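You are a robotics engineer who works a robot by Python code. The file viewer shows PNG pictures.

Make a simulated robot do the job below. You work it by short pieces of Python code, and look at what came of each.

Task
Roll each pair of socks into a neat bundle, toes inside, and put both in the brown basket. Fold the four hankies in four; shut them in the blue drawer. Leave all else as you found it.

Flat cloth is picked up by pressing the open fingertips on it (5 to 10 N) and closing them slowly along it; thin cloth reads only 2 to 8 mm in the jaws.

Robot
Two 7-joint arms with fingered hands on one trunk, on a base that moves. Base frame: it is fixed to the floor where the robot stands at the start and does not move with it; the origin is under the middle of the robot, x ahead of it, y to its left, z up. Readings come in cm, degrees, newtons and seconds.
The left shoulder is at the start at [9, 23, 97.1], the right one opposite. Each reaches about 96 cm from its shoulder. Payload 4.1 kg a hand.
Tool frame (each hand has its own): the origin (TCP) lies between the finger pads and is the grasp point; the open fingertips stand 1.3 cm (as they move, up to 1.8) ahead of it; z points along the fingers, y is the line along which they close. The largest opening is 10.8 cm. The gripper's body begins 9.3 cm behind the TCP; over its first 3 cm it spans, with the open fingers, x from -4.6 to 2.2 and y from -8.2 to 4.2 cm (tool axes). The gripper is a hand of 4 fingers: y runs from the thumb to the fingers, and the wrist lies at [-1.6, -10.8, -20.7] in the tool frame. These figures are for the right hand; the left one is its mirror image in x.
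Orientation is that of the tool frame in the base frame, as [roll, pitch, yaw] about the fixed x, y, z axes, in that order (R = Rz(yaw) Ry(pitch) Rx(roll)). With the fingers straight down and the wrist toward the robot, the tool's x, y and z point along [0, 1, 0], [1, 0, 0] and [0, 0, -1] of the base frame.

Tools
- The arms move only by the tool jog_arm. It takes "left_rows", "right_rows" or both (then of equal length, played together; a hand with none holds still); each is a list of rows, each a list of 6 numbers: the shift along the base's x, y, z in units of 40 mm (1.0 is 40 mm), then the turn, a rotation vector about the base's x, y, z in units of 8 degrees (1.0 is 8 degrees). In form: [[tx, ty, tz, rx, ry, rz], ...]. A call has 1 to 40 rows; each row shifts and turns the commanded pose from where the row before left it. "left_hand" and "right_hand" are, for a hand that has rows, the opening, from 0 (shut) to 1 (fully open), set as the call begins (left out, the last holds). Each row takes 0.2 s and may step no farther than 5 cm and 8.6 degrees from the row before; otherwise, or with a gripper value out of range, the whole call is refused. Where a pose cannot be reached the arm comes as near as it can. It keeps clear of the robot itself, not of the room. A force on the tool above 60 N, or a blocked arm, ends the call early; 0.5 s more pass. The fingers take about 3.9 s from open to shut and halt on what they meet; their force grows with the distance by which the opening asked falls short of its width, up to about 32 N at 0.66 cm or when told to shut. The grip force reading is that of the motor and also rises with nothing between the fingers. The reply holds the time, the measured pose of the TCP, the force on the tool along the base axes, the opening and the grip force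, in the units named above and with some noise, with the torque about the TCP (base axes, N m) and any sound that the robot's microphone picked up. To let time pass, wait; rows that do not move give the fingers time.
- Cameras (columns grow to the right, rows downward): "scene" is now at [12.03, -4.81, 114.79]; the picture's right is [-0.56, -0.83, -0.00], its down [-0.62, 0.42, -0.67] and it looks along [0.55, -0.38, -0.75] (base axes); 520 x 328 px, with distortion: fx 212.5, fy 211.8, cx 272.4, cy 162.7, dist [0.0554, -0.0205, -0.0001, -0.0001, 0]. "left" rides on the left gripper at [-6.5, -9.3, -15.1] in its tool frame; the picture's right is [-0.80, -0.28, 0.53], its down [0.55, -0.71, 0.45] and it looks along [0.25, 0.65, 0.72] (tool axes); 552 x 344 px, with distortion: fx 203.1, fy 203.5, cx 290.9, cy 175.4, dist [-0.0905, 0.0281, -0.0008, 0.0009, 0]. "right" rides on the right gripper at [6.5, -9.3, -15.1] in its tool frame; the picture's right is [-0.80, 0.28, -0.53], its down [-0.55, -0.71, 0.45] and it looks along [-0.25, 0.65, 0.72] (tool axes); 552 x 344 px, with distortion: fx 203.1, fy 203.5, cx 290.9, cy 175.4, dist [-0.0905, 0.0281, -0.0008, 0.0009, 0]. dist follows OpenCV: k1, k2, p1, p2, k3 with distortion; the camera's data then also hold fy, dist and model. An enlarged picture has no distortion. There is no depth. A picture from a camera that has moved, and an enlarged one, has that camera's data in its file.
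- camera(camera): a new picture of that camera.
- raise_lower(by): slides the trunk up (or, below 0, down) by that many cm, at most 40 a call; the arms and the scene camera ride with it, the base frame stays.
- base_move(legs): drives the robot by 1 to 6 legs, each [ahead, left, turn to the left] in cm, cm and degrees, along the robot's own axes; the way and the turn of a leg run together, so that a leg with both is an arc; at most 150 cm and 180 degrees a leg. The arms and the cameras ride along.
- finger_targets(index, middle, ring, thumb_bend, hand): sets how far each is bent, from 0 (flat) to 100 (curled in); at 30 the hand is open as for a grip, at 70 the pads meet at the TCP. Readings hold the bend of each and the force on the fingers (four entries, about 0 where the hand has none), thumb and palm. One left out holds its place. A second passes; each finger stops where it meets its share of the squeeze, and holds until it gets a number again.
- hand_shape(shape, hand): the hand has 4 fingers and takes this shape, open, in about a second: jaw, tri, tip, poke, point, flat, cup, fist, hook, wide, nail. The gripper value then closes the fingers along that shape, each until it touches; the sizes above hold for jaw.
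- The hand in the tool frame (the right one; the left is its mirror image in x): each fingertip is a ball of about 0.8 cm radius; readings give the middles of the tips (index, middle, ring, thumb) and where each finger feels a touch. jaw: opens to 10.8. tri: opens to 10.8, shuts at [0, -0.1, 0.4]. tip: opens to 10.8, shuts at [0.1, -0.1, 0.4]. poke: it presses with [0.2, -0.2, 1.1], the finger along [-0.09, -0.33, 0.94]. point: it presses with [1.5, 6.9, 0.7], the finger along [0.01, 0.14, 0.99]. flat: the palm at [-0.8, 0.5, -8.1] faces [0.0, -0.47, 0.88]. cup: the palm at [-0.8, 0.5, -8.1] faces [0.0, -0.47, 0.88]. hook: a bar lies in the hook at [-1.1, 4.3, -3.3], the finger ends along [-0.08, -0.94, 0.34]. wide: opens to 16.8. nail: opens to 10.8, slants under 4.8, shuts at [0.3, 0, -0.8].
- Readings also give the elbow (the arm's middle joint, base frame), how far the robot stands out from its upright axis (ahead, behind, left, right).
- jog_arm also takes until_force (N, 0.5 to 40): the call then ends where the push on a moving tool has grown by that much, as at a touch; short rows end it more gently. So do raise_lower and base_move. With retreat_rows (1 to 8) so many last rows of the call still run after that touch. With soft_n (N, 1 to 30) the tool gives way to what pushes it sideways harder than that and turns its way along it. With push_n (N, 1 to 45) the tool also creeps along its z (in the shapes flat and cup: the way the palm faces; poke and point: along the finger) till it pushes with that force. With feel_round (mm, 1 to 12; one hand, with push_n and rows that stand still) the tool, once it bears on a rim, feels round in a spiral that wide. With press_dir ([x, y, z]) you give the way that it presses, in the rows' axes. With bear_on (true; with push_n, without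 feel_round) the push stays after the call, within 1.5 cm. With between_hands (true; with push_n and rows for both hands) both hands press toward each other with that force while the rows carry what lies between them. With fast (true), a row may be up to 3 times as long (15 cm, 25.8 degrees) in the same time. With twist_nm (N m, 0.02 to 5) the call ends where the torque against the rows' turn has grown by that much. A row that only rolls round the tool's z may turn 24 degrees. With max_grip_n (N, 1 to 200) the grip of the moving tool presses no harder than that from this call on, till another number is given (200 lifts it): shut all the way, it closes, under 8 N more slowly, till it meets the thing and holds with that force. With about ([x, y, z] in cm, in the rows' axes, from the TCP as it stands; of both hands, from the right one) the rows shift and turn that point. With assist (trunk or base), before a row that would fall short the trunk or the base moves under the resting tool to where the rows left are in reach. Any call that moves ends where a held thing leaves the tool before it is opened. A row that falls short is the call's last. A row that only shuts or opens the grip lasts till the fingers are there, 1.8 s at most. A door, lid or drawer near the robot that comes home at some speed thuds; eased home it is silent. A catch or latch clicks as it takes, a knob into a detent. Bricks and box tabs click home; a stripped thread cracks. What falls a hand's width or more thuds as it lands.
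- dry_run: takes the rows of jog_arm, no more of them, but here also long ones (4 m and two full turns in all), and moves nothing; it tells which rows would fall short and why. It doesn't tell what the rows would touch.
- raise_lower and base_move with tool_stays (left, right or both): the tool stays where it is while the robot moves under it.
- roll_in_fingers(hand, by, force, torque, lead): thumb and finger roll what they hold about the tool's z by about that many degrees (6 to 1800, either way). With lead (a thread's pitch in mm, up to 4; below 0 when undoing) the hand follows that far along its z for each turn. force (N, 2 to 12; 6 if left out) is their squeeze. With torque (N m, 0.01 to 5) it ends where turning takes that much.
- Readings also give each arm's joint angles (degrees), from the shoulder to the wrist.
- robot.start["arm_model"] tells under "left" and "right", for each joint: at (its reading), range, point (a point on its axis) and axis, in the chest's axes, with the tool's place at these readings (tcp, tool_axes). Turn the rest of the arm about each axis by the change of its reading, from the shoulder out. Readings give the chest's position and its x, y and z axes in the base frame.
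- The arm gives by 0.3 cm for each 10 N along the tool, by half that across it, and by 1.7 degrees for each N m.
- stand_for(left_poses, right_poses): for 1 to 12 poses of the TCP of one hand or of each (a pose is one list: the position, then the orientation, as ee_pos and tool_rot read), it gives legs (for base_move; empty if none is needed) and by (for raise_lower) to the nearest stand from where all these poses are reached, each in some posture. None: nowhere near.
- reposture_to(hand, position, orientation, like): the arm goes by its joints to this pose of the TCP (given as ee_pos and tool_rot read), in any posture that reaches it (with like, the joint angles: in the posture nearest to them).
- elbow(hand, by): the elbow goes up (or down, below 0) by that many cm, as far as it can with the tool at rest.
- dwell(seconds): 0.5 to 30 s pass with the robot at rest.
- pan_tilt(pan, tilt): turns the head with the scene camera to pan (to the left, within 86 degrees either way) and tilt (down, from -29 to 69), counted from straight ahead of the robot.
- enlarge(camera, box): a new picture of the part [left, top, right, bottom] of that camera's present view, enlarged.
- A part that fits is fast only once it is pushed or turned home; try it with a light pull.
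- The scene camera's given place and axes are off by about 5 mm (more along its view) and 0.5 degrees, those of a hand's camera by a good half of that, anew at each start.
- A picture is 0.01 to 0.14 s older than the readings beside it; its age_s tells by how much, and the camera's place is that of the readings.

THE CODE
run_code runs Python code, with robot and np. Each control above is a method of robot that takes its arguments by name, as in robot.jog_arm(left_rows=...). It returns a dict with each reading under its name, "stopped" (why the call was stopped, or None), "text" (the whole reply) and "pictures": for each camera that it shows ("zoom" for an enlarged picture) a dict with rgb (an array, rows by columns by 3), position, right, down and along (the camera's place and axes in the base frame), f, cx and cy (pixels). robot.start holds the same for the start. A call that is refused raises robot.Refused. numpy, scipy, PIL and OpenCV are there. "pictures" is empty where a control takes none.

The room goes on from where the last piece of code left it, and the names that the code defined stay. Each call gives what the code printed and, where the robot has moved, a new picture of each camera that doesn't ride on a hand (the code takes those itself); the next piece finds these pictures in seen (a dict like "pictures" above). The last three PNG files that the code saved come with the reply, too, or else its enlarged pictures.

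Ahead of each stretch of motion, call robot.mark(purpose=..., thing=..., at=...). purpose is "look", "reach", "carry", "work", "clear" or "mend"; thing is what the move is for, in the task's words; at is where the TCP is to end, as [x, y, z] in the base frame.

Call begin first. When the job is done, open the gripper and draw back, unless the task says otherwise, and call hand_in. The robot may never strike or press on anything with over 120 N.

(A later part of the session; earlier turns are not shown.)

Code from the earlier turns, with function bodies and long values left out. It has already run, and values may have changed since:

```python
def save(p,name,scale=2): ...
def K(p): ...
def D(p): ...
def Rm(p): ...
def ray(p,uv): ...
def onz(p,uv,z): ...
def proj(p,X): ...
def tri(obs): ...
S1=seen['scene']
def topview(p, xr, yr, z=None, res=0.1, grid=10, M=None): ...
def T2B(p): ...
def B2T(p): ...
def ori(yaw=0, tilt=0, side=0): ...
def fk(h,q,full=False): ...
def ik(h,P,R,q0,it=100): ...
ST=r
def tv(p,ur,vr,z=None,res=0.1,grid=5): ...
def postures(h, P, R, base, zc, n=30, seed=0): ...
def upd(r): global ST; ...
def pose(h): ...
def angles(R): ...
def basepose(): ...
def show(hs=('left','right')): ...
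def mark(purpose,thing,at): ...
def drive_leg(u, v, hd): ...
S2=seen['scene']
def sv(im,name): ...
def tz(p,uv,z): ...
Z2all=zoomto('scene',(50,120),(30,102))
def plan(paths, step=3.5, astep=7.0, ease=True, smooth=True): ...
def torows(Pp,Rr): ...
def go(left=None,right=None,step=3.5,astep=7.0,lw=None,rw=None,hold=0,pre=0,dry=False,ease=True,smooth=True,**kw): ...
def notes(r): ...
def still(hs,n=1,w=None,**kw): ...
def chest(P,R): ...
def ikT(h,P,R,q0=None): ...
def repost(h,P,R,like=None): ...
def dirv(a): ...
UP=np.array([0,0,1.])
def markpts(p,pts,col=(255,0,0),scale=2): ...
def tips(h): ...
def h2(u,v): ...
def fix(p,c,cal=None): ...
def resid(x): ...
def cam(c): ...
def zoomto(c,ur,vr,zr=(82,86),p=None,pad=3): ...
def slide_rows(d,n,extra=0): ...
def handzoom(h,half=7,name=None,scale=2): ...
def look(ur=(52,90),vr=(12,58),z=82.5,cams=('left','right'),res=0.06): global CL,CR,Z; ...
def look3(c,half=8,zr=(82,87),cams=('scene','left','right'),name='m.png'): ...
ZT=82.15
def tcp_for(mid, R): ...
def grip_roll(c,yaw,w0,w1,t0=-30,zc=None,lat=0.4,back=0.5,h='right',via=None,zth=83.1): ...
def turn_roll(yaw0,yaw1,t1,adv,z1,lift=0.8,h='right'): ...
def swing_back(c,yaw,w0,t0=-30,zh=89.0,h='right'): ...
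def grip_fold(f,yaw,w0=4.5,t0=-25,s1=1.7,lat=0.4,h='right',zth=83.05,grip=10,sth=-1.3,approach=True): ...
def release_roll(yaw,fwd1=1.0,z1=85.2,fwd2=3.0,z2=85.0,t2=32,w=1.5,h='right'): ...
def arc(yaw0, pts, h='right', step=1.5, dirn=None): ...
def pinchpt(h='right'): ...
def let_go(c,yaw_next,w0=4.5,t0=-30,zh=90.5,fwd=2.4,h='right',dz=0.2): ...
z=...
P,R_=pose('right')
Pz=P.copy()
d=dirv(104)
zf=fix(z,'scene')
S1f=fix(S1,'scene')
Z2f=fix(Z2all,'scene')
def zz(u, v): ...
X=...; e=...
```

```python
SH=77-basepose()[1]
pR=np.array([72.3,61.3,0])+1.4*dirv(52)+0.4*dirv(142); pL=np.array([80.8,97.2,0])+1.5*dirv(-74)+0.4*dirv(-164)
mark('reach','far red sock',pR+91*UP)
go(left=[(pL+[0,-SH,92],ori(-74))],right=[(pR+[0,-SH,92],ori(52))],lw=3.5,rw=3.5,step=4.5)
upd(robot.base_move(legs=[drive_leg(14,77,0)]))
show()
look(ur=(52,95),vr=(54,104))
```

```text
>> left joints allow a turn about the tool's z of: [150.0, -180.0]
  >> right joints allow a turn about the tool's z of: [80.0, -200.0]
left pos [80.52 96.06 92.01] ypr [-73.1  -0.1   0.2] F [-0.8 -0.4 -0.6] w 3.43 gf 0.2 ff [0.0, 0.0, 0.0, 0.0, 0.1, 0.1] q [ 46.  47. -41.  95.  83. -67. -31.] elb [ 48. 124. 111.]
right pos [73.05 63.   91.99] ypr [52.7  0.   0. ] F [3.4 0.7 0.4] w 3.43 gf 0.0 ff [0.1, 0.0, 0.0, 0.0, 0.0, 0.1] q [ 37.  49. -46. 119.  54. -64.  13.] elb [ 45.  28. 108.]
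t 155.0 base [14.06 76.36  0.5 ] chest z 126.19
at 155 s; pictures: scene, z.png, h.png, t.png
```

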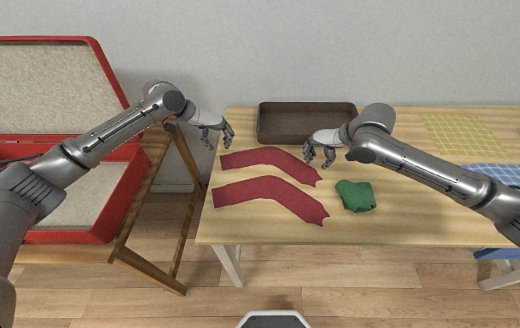

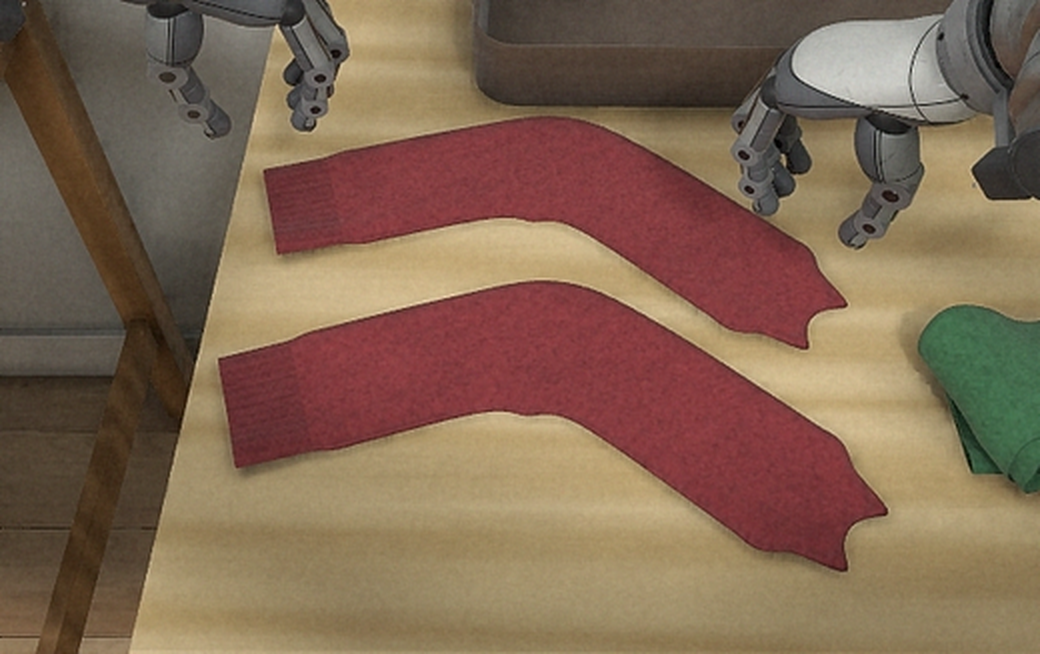

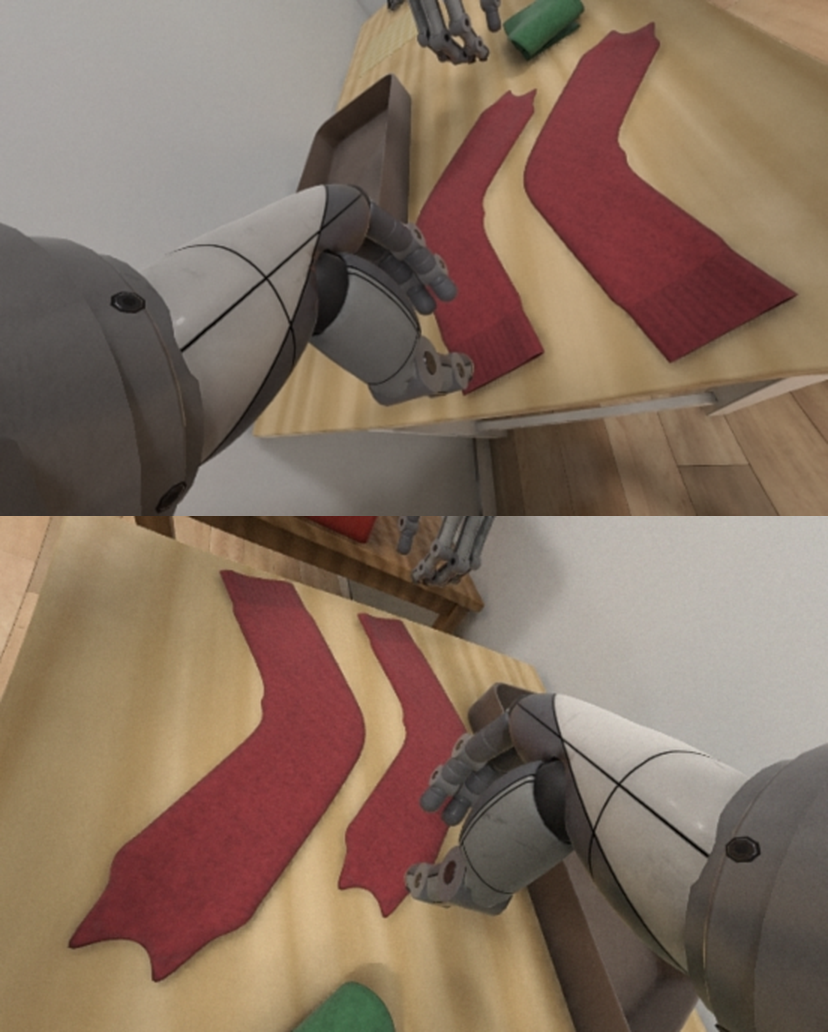

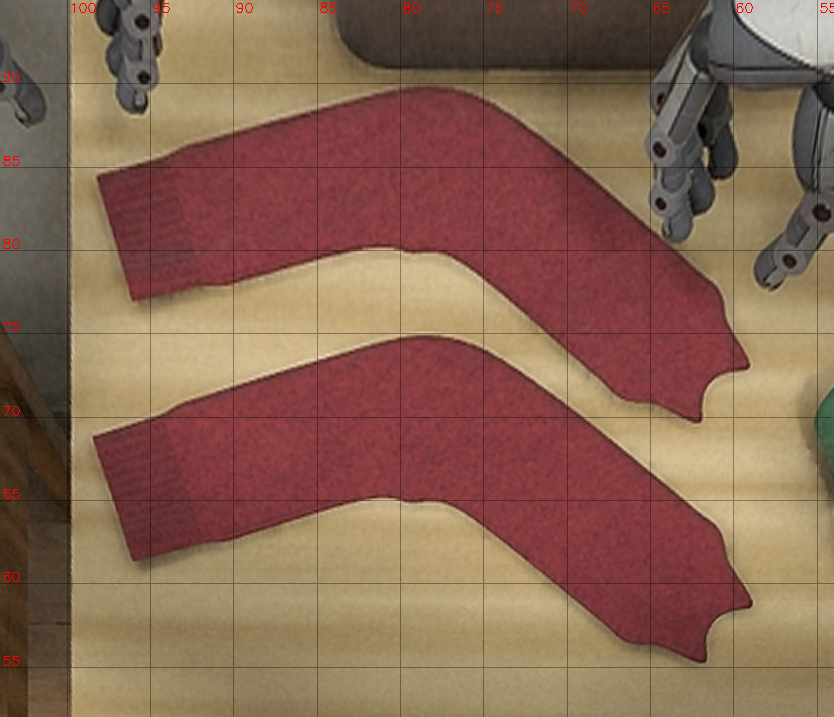

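```python
pR=np.array([72.1,61.3,0])+1.6*dirv(52)+0.4*dirv(142); pL=np.array([80.8,97.1,0])+1.8*dirv(-74)+0.4*dirv(-164)
mark('reach','far red sock',pR+83.4*UP)
go(left=[(pL+83.7*UP,ori(-74))],right=[(pR+83.7*UP,ori(52))],step=2.0,lw=3.7,rw=3.7)
still(['left','right'],6,push_n=7); show()
r=upd(robot.jog_arm(left_rows=slide_rows(1.6*dirv(-74),6,2),right_rows=slide_rows(1.6*dirv(52),6,2),left_hand=0,right_hand=0,push_n=7,max_grip_n=11)); notes(r)
show(); print(ST['left_fingertips'],ST['right_fingertips'])
handzoom('left',scale=1); handzoom('right',scale=1)
save(zoomto('scene',(52,95),(54,104)),'z.png',2)
```

```text
>> left joints allow a turn about the tool's z of: [140.0, -220.0]
  >> right joints allow a turn about the tool's z of: [120.0, -200.0]
  >> left_mean force: [-1.14, 0.97, 3.45]
  >> right_mean force: [1.84, -0.6, 4.83]
  >> left joints allow a turn about the tool's z of: [90.0, -220.0]
  >> right joints allow a turn about the tool's z of: [120.0, -200.0]
left pos [80.91 95.11 83.29] ypr [-74.   -0.5   0. ] F [-2.2  0.3  7.1] w 3.54 gf 0.0 ff [0.0, 0.0, 0.1, 0.0, 0.0, 0.1] q [ 43.  41. -44.  86.  81. -62. -40.] elb [ 48. 121. 107.]
right pos [72.73 62.75 83.4 ] ypr [52.2 -0.4  0. ] F [ 1.8 -0.3  6.7] w 3.62 gf 0.0 ff [0.0, 0.0, 0.1, 0.1, 0.0, 0.0] q [ 31.  45. -50. 111.  48. -56.   8.] elb [ 42.  29. 104.]
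t 158.4 base [14.06 76.36  0.5 ] chest z 126.2
  >> left_mean force: [-0.03, -0.15, 7.84]
  >> left_touch: [-, -, -, [-0.41, -1.56, 1.48]]
  >> right_mean force: [2.72, -0.04, 7.53]
  >> left joints allow a turn about the tool's z of: [70.0, -210.0]
  >> right joints allow a turn about the tool's z of: [130.0, -190.0]
left pos [81.43 93.46 83.34] ypr [-74.1  -0.3   0.2] F [-0.4  0.7  8.6] w 0.0 gf 11.1 ff [0.0, 0.1, 0.1, 0.1, 0.4, 0.1] q [ 44.  39. -45.  85.  79. -62. -38.] elb [ 49. 120. 107.]
right pos [73.77 64.04 83.45] ypr [52.2 -0.3 -0.1] F [2.3 0.1 8.3] w 0.0 gf 5.6 ff [0.0, 0.1, 0.0, 0.0, 0.2, 0.1] q [ 33.  43. -50. 109.  47. -56.   9.] elb [ 43.  31. 103.]
t 160.5 base [14.06 76.36  0.5 ] chest z 126.2
[[-0.91, 0.46, 0.48], [0.95, 0.46, 0.52], [2.81, 0.23, 0.05], [0.01, -1.09, 0.5]] [[0.86, 0.49, 0.54], [-1.0, 0.55, 0.36], [-2.77, 0.05, -0.05], [0.11, -0.89, 0.51]]
at 161 s; pictures: scene, l.png, r.png, z.png
```

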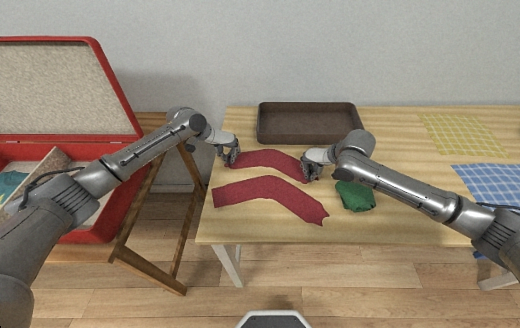

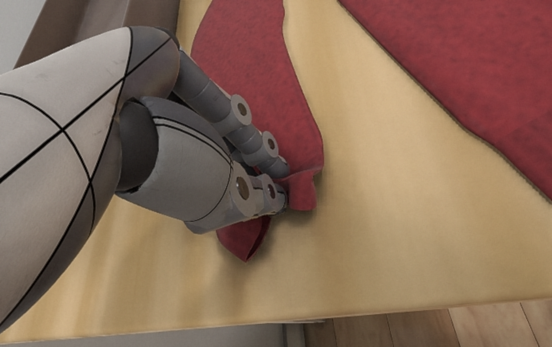

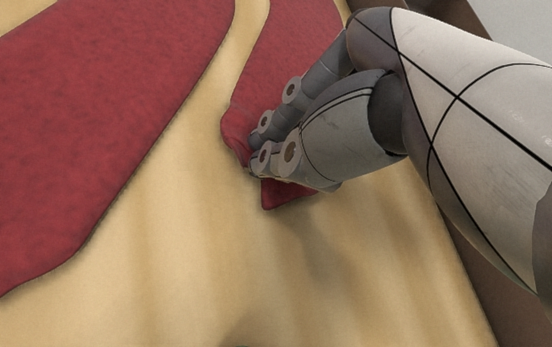

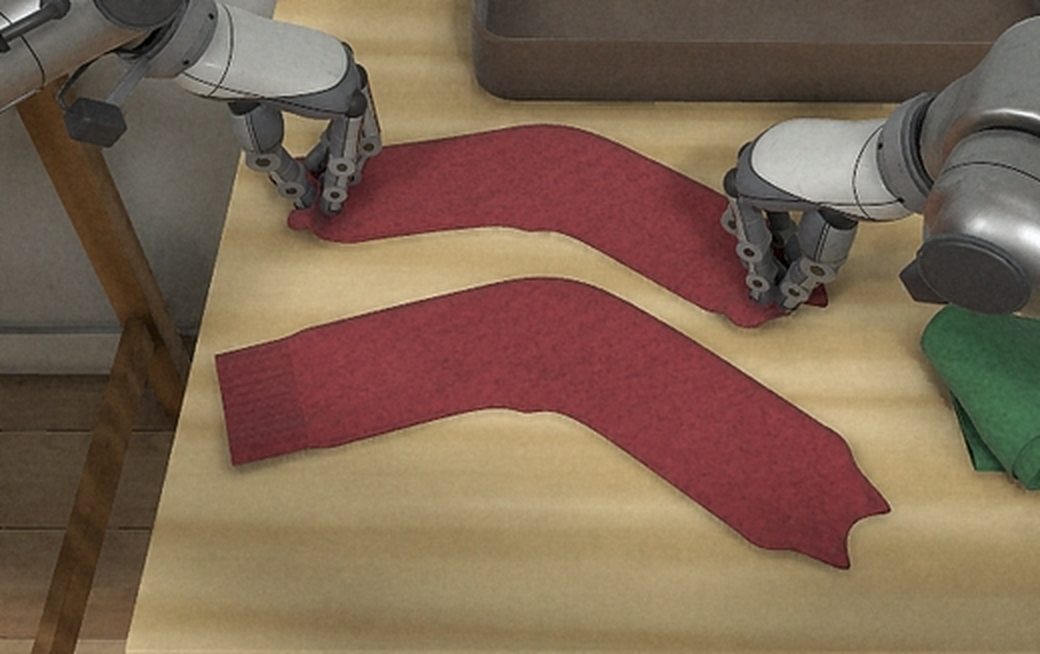

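```python
PL0,_=pose('left'); PR0,_=pose('right')
dL=np.array([-15.6,0.1,0]); dR=np.array([-14.4,-0.2,0]); iL=0.6*dirv(-80); iR=0.6*dirv(70)
mark('carry','far red sock onto the near one',PR0+dR+0.5*UP)
go(left=[(PL0+iL+0.05*dL+4*UP,ori(-74)),(PL0+iL+0.4*dL+8*UP,ori(-74)),(PL0+iL+0.75*dL+6*UP,ori(-74))],right=[(PR0+iR+0.05*dR+4*UP,ori(52)),(PR0+iR+0.4*dR+8*UP,ori(52)),(PR0+iR+0.75*dR+6*UP,ori(52))],step=1.5,pre=2)
show()
look(ur=(52,95),vr=(54,104))
```

```text
>> left joints allow a turn about the tool's z of: [180.0, -110.0]
  >> right joints allow a turn about the tool's z of: [90.0, -230.0]
left pos [69.73 93.1  88.87] ypr [-74.1   0.4   0. ] F [ 0.1 -1.2  0.2] w 0.0 gf 11.5 ff [0.0, 0.1, 0.0, 0.0, 0.0, 0.0] q [ 34.  50. -43. 116.  72. -64. -18.] elb [ 42. 127. 107.]
right pos [63.1  64.45 89.07] ypr [51.6  0.   0.1] F [ 1.5 -0.7  1.8] w 0.0 gf 10.7 ff [0.0, 0.0, 0.0, 0.1, 0.0, 0.0] q [ 26.  49. -49. 133.  39. -67.  22.] elb [ 39.  27. 104.]
t 164.7 base [14.06 76.36  0.5 ] chest z 126.19
at 165 s; pictures: scene, z.png, h.png, t.png
```

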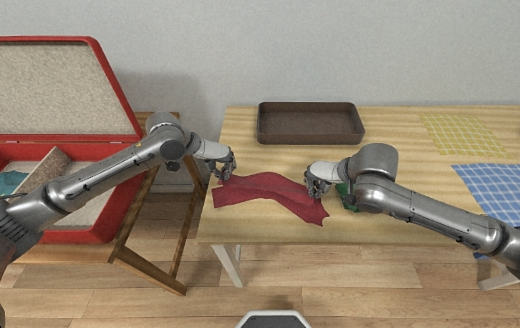

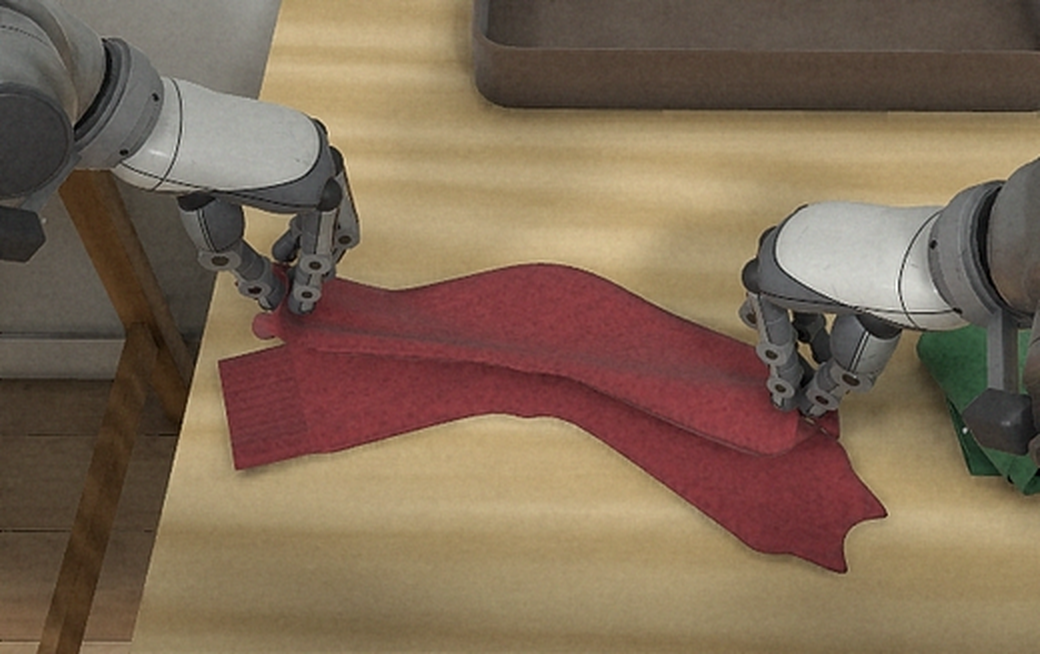

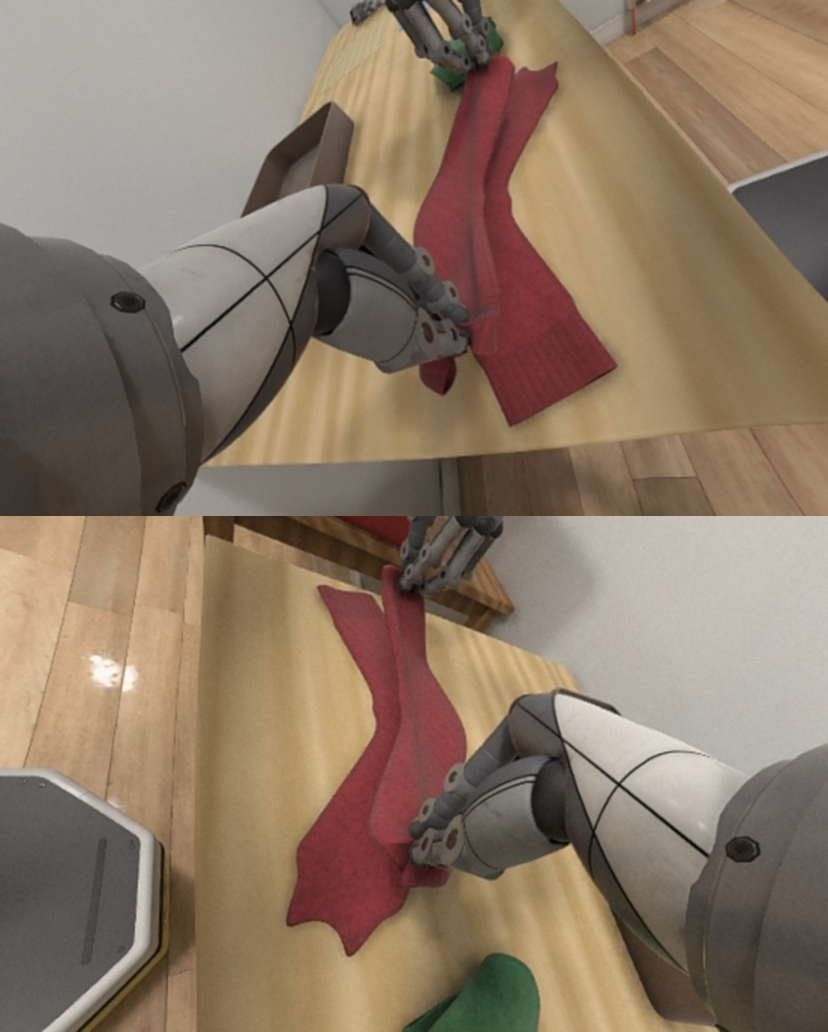

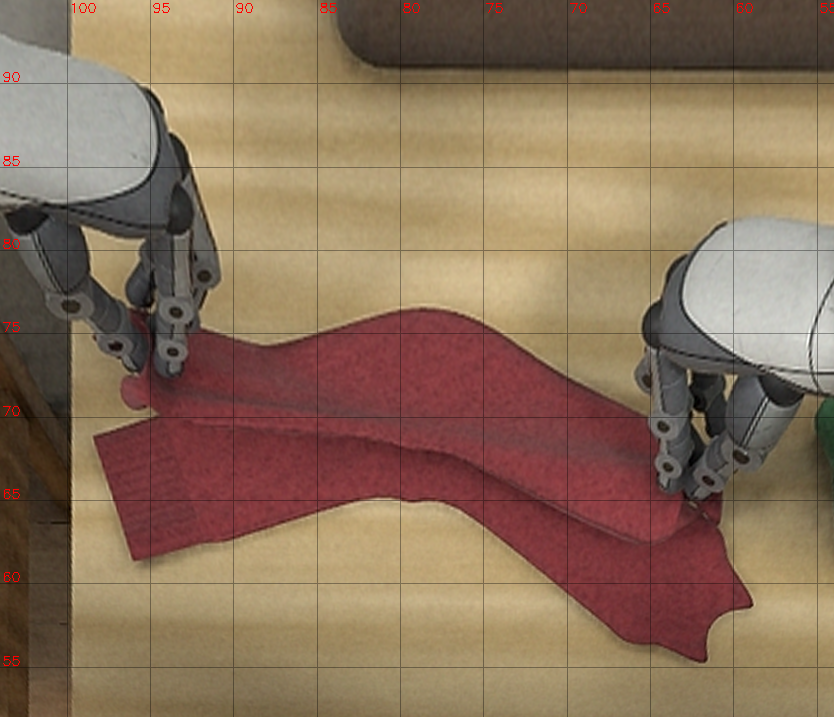

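```python
tL=np.array([66.0,93.2,0]); tR=np.array([59.6,64.2,0])
go(left=[(tL+[1.8,-0.1,85.8],ori(-74)),(tL+83.8*UP,ori(-74))],right=[(tR+[1.7,0.2,85.8],ori(52)),(tR+83.8*UP,ori(52))],step=1.0)
mark('clear','red socks',tR-1.6*dirv(52)+83.8*UP)
r=upd(robot.jog_arm(left_rows=[[0]*6]+slide_rows(-1.6*dirv(-74),7,1),right_rows=[[0]*6]+slide_rows(-1.6*dirv(52),7,1),left_hand=3.6/10.8,right_hand=3.6/10.8)); notes(r)
show()
PL,_=pose('left'); PR,_=pose('right')
pR=np.array([57.6,61.1,0])+1.6*dirv(52)+0.4*dirv(142)
mark('reach','toes of the red socks',pR+83.5*UP)
go(left=[(PL+3*UP,ori(-74)),((64.5,96,92.5),ori(-74))],right=[(PR+2.0*UP,ori(52)),(pR+87.0*UP,ori(52,-3))],step=2.0,rw=3.9)
show()
look(ur=(50,80),vr=(54,102),res=0.05)
```

```text
>> left joints allow a turn about the tool's z of: [190.0, -140.0]
  >> right joints allow a turn about the tool's z of: [110.0, -270.0]
  >> left joints allow a turn about the tool's z of: [190.0, -140.0]
  >> right joints allow a turn about the tool's z of: [110.0, -270.0]
left pos [65.54 94.72 83.77] ypr [-73.6   0.   -0.3] F [-0.1 -1.6 -0.5] w 3.4 gf 0.1 ff [0.0, 0.1, 0.0, 0.1, 0.1, 0.0] q [ 26.  52. -44. 119.  68. -59. -20.] elb [ 38. 128. 105.]
right pos [58.61 62.89 83.83] ypr [52.2  0.1  0.1] F [ 1.9 -1.6  3.1] w 3.67 gf 0.0 ff [0.0, 0.1, 0.1, 0.1, 0.0, 0.1] q [ 17.  50. -52. 133.  32. -61.  20.] elb [ 33.  26. 102.]
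t 169.7 base [14.06 76.36  0.5 ] chest z 126.19
  >> left joints allow a turn about the tool's z of: [190.0, -100.0]
  >> right joints allow a turn about the tool's z of: [110.0, -270.0]
left pos [64.52 96.02 92.49] ypr [-74.   -0.2   0.2] F [-0.7 -0.8 -3.2] w 3.4 gf 0.1 ff [0.0, 0.0, 0.0, 0.0, 0.0, 0.0] q [ 30.  59. -38. 128.  75. -63. -15.] elb [ 38. 131. 110.]
right pos [58.27 62.65 86.97] ypr [52.2 -3.  -0.2] F [ 1.9 -0.3  0.7] w 3.92 gf 0.0 ff [0.0, 0.0, 0.0, 0.0, 0.0, 0.0] q [ 16.  53. -49. 138.  32. -61.  21.] elb [ 33.  24. 103.]
t 171.2 base [14.06 76.36  0.5 ] chest z 126.19
at 171 s; pictures: scene, z.png, h.png, t.png
```

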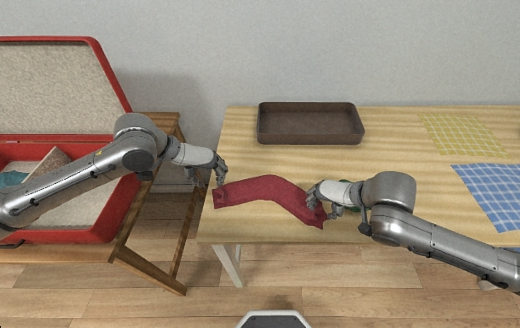

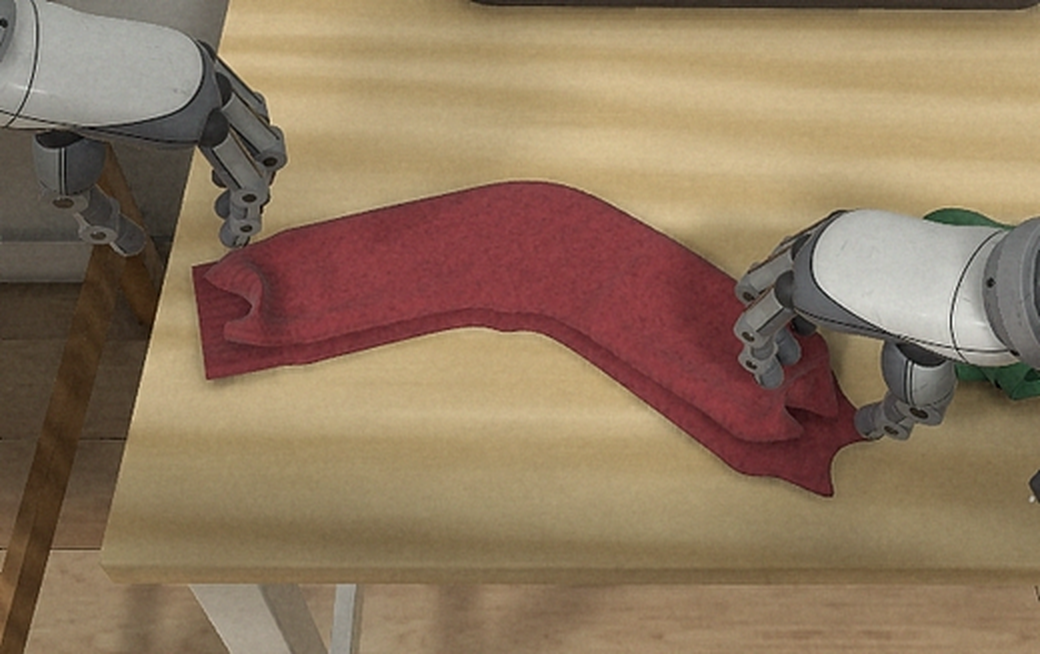

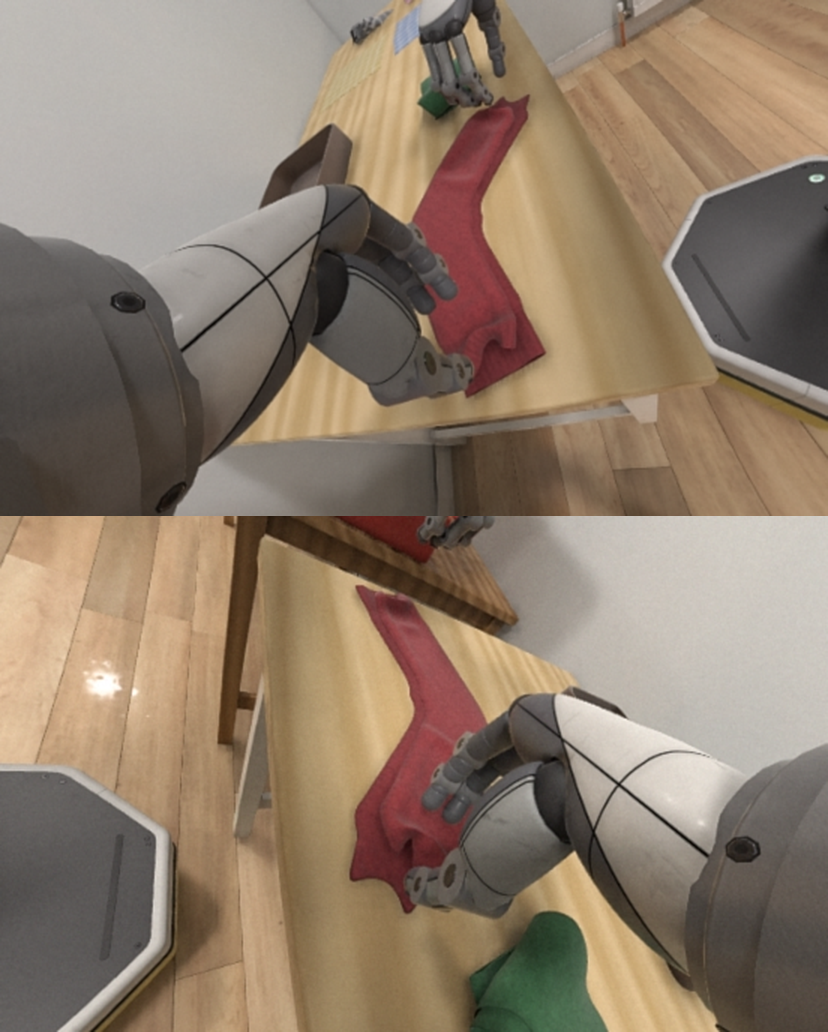

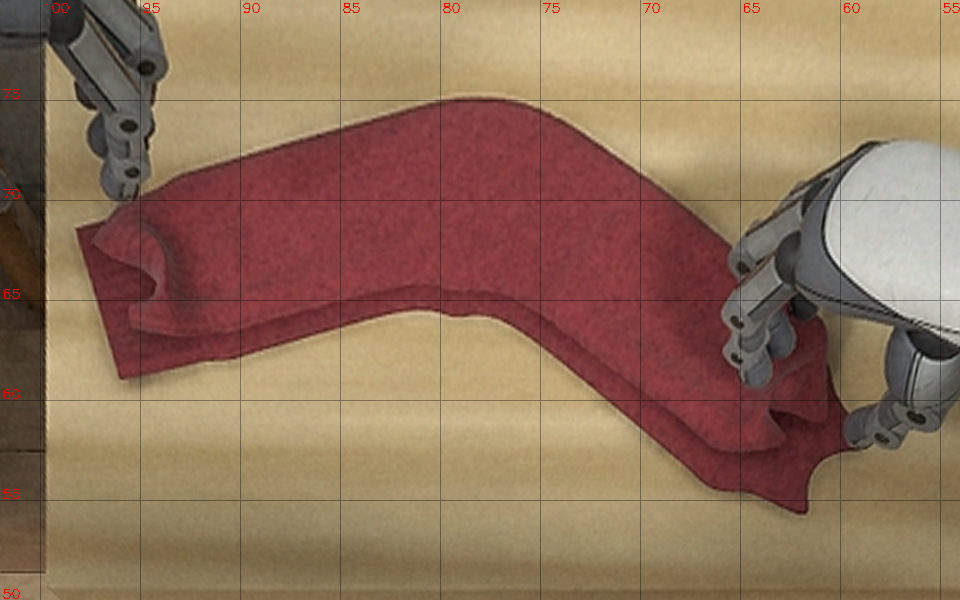

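```python
pR=np.array([56.9,60.9,0])+2.3*dirv(52)+0.2*dirv(142)
go(right=[(pR+85.5*UP,ori(52,-3)),(pR+83.8*UP,ori(52,-3))],step=0.8,rw=5.0)
still(['right'],6,push_n=7); show(['right'])
r=upd(robot.jog_arm(right_rows=slide_rows(1.2*dirv(52),8,2),right_hand=0,push_n=7,max_grip_n=11)); notes(r)
show(['right']); print(ST['right_fingertips'])
G0=pinchpt()
mark('work','red socks: roll',G0+5.5*dirv(52)+1.5*UP)
arc(52,[(0.8,86.0,12,52),(3.0,86.8,32,52),(5.3,85.0,46,52)],step=1.2)
look3((61,66))
```

```text
>> right joints allow a turn about the tool's z of: [110.0, -270.0]
  >> left_mean force: [-0.49, -1.02, -1.28]
  >> right_mean force: [1.25, -0.07, 4.47]
  >> right_touch: [-, -, -, [0.12, -3.7, 1.3]]
  >> right joints allow a turn about the tool's z of: [110.0, -270.0]
right pos [58.23 62.85 83.44] ypr [51.6 -2.9 -0.2] F [ 1.3 -0.2  4.9] w 5.05 gf 0.1 ff [0.0, 0.0, 0.0, 0.1, 2.1, 0.0] q [ 14.  50. -51. 134.  28. -58.  19.] elb [ 32.  25. 101.]
t 174.2 base [14.06 76.36  0.5 ] chest z 126.19
  >> left_mean force: [-1.04, -1.68, -1.09]
  >> right_mean force: [3.58, 0.1, 7.82]
  >> right_touch: [-, -, -, [0.46, -1.7, 1.37]]
  >> right joints allow a turn about the tool's z of: [110.0, -270.0]
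right pos [59.01 63.92 83.53] ypr [51.8 -3.2  0. ] F [2.4 1.5 6.5] w 0.0 gf 11.1 ff [0.0, 0.1, 0.0, 0.0, 0.5, 0.0] q [ 15.  49. -51. 132.  29. -58.  19.] elb [ 32.  26. 101.]
t 176.9 base [14.06 76.36  0.5 ] chest z 126.19
[[0.87, 0.14, 0.53], [-0.94, 0.46, 0.3], [-2.8, 0.04, -0.05], [0.0, -1.2, 0.51]]
  >> right joints allow a turn about the tool's z of: [90.0, -110.0]
right pos [62.4  68.27 84.95] ypr [51.7 46.5 -0.1] F [ 2.6 -1.6  2.9] w 0.0 gf 10.9 ff [0.0, 0.1, 0.0, 0.0, 0.1, 0.1] q [  53.   30.  -68.  106.   64. -101.   31.] elb [ 54.  42. 108.]
t 179.6 base [14.06 76.36  0.5 ] chest z 126.27
at 180 s; pictures: scene, s.png, l.png, r.png
```

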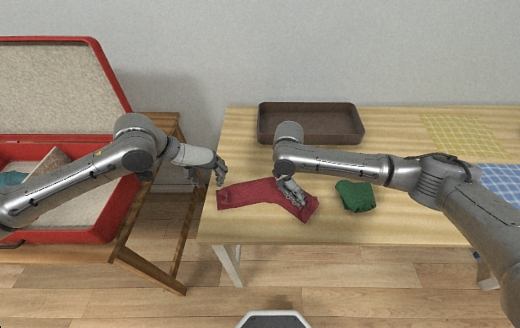

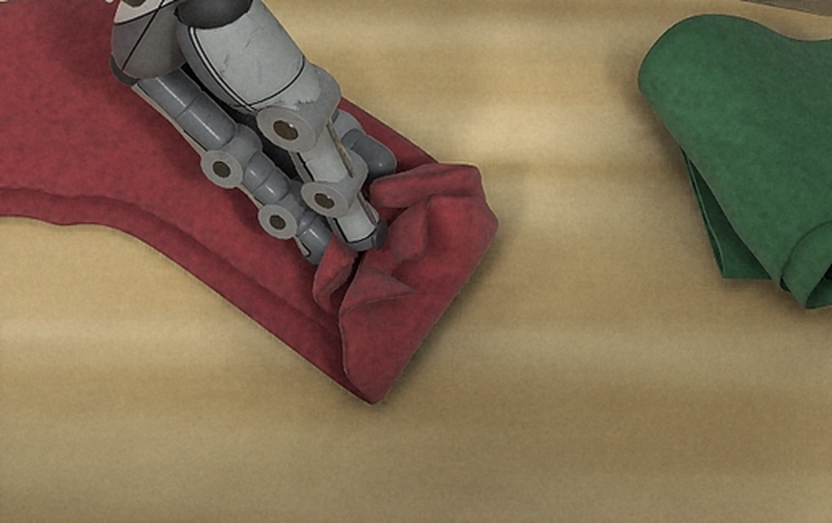

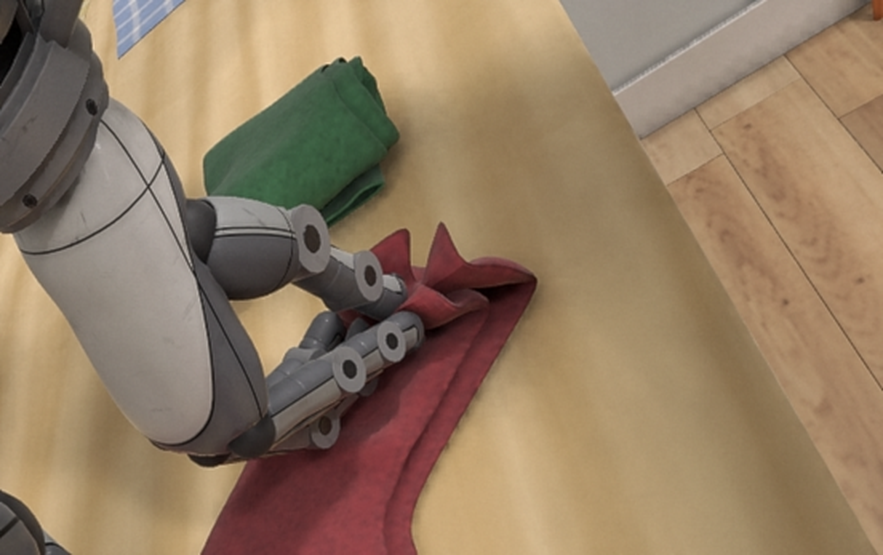

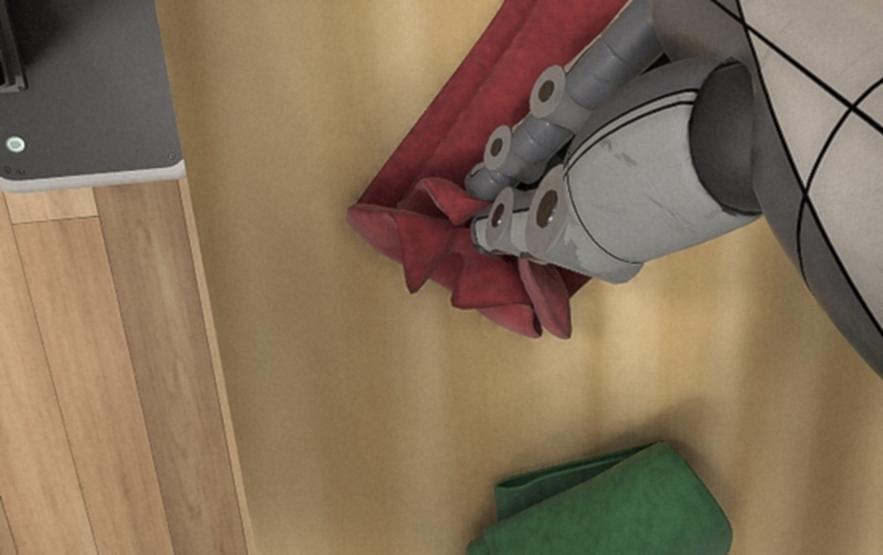

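```python
let_go((60.5,66.0),52,w0=3.6,t0=-33,zh=88.5,fwd=2.2,dz=0.4)
look3((61,66))
sv(tv(ZS,(52,72),(55,77),z=83,res=0.03,grid=2),'s.png')
```

```text
>> right joints allow a turn about the tool's z of: [90.0, -110.0]
  >> right joints allow a turn about the tool's z of: [70.0, -240.0]
right pos [60.19 65.54 88.52] ypr [ 52.2 -32.6  -0.4] F [ 1.8 -0.4  0.3] w 3.35 gf 0.0 ff [0.1, 0.1, 0.0, 0.0, 0.0, 0.1] q [  2.  51. -45. 131.  18. -22.  18.] elb [ 25.  25. 100.]
t 185.8 base [14.06 76.36  0.5 ] chest z 126.27
at 186 s; pictures: scene, l.png, r.png, s.png
```

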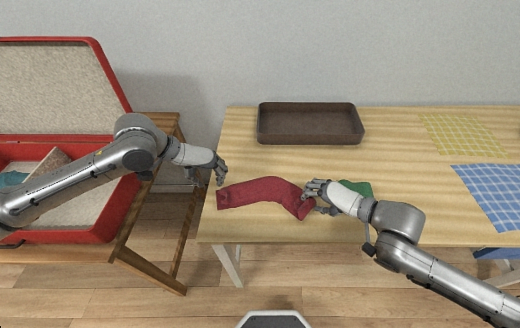

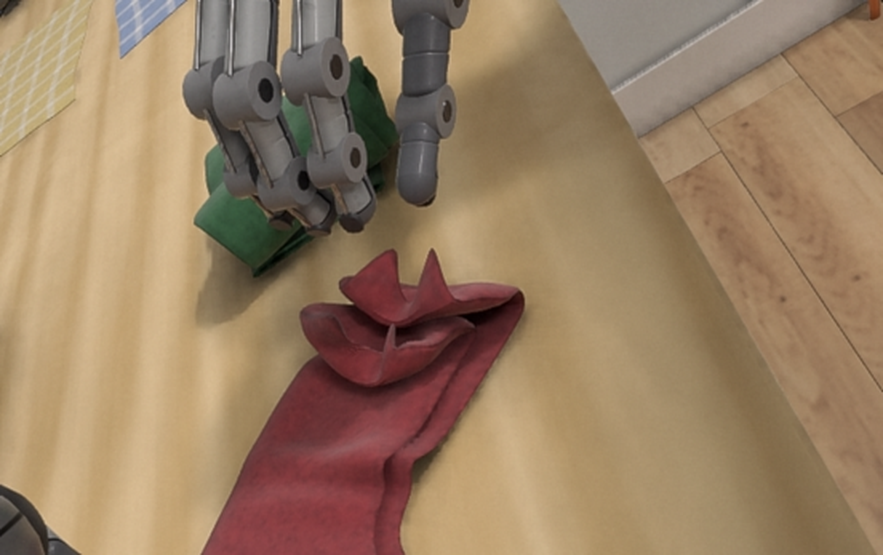

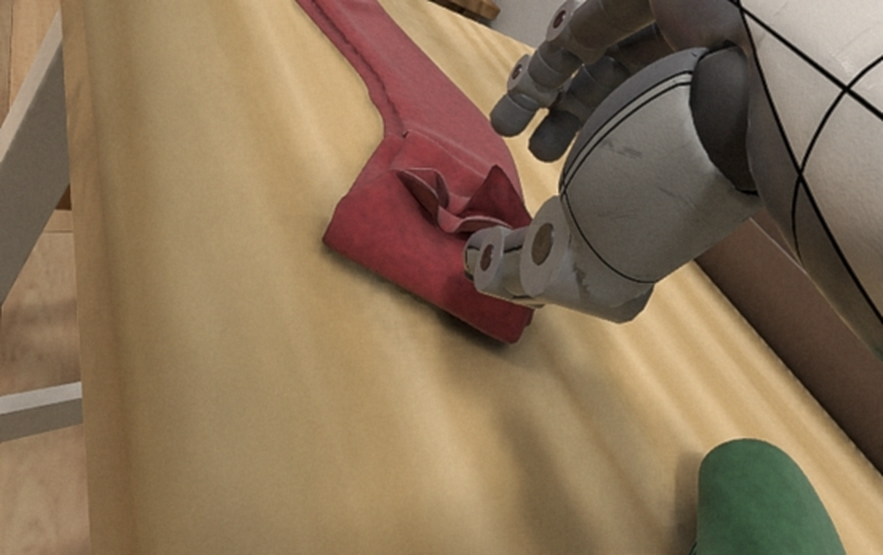

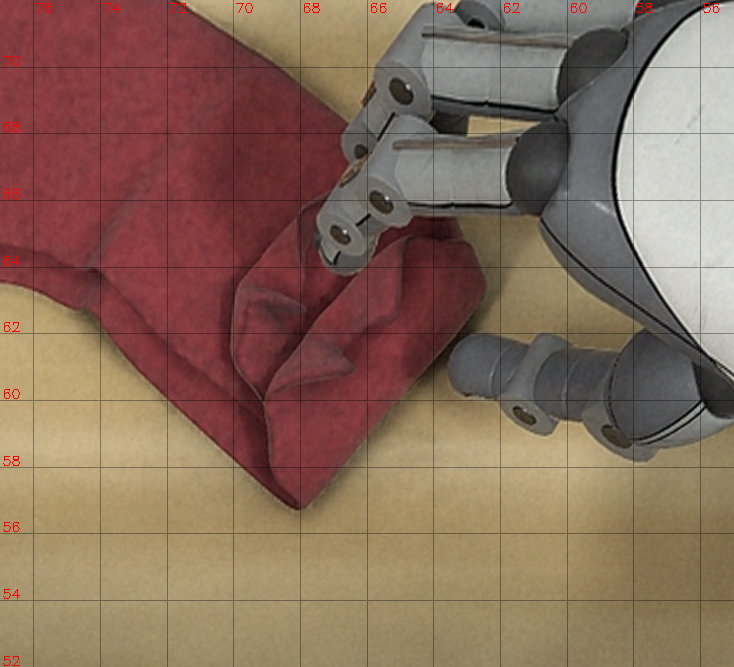

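```python
mark('work','red socks: roll',(65,72,85.3))
grip_fold((60.1,65.2),50,w0=3.8,t0=-32,s1=1.1,sth=-1.2,lat=0.3)
G0=pinchpt()
arc(50,[(0.6,86.0,-3,51),(2.2,87.6,28,53),(4.0,87.3,49,55)],dirn=53)
look3((63,69),zr=(82,89),half=7)
```

```text
>> right joints allow a turn about the tool's z of: [60.0, -230.0]
right pos [60.5  66.11 83.91] ypr [ 50.1 -32.3   0.4] F [1.4 0.6 1.4] w 0.0 gf 9.2 ff [0.0, 0.0, 0.0, 0.0, 1.5, 0.1] q [  0.  46. -46. 124.  16. -19.  15.] elb [23. 27. 98.]
t 189.4 base [14.06 76.36  0.5 ] chest z 126.27
[[0.99, 0.38, 0.48], [-0.86, 0.51, 0.55], [-2.84, 0.05, 0.05], [0.09, -0.83, 0.52]]
  >> right joints allow a turn about the tool's z of: [80.0, -100.0]
right pos [63.26 69.76 87.45] ypr [55.  49.  -0.2] F [ 2.7 -1.7  0.6] w 0.0 gf 9.8 ff [0.0, 0.0, 0.1, 0.0, 0.1, 0.0] q [  60.   28.  -71.  104.   71. -101.   30.] elb [ 57.  44. 111.]
t 193.0 base [14.06 76.36  0.5 ] chest z 126.22
at 193 s; pictures: scene, s.png, l.png, r.png
```

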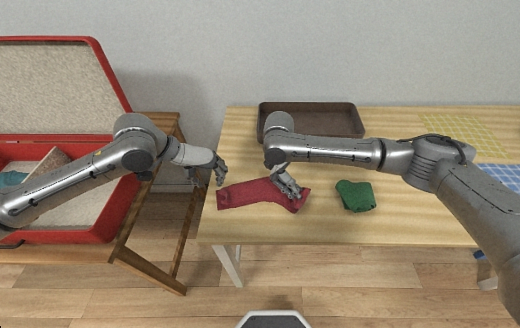

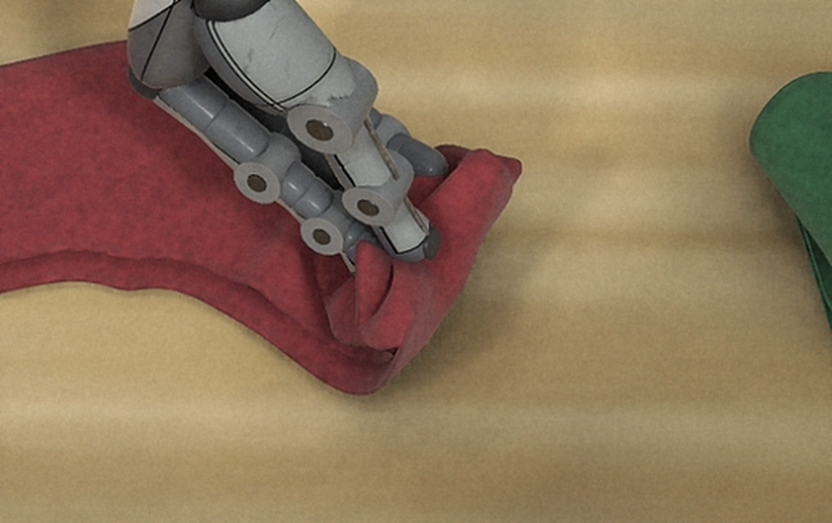

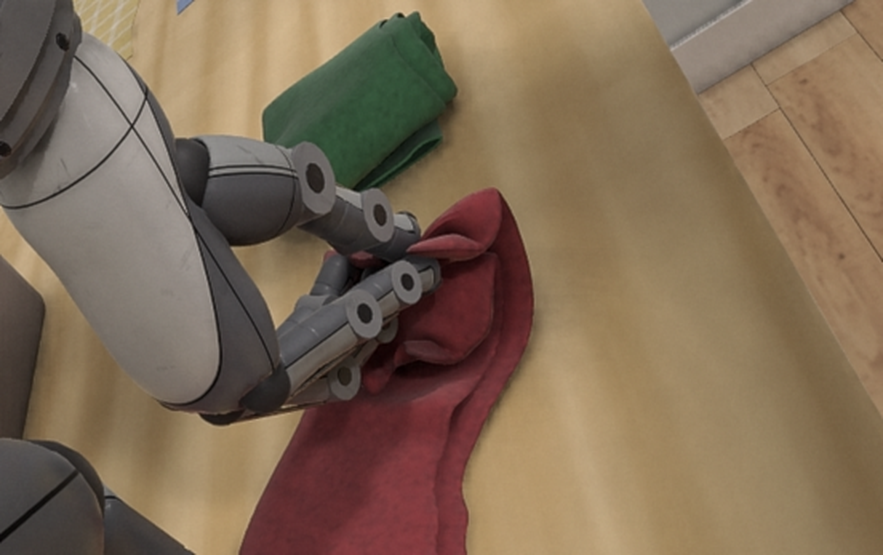

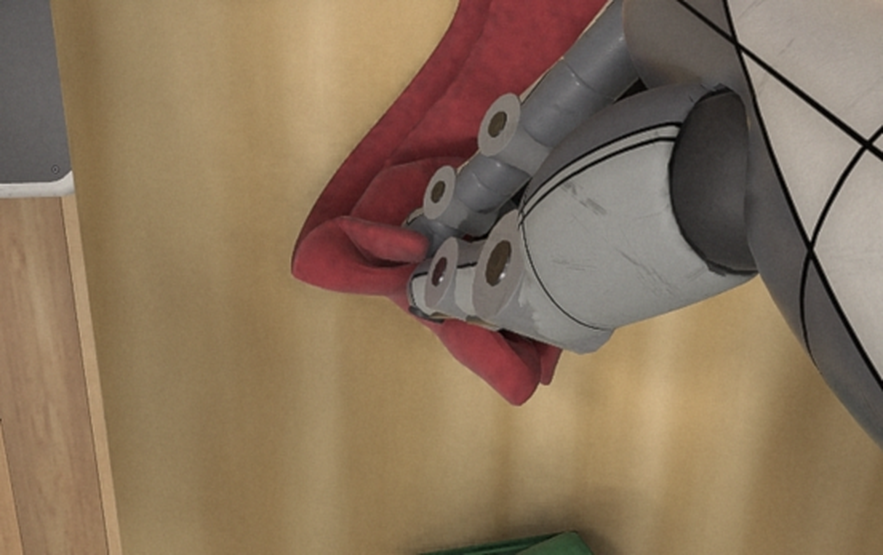

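```python
arc(50,[(4.8,85.9,49,56),(6.4,85.1,48,58),(7.6,85.0,47,60)],dirn=54,step=0.8)
let_go((63.3,70.0),58,w0=4.2,t0=-32,zh=89.3,fwd=2.0,dz=0.5)
look3((64,71))
sv(tv(ZS,(54,76),(60,82),z=83.3,res=0.03,grid=2),'s.png')
```

```text
>> right joints allow a turn about the tool's z of: [70.0, -90.0]
right pos [65.25 72.54 85.16] ypr [59.5 47.2 -0.6] F [ 2.6 -2.8  1.6] w 0.0 gf 10.3 ff [0.0, 0.0, 0.1, 0.0, 0.0, 0.1] q [ 61.  24. -73.  97.  67. -97.  24.] elb [ 57.  47. 110.]
t 194.9 base [14.06 76.36  0.5 ] chest z 126.22
  >> right joints allow a turn about the tool's z of: [70.0, -90.0]
  >> right joints allow a turn about the tool's z of: [80.0, -210.0]
right pos [62.97 69.48 89.31] ypr [ 58.2 -32.4  -0.4] F [ 1.4 -0.2  0.2] w 4.21 gf 0.0 ff [0.0, 0.0, 0.0, 0.0, 0.0, 0.0] q [ 13.  49. -50. 128.  27. -24.  13.] elb [ 31.  26. 101.]
t 200.1 base [14.06 76.36  0.5 ] chest z 126.22
at 200 s; pictures: scene, l.png, r.png, s.png
```

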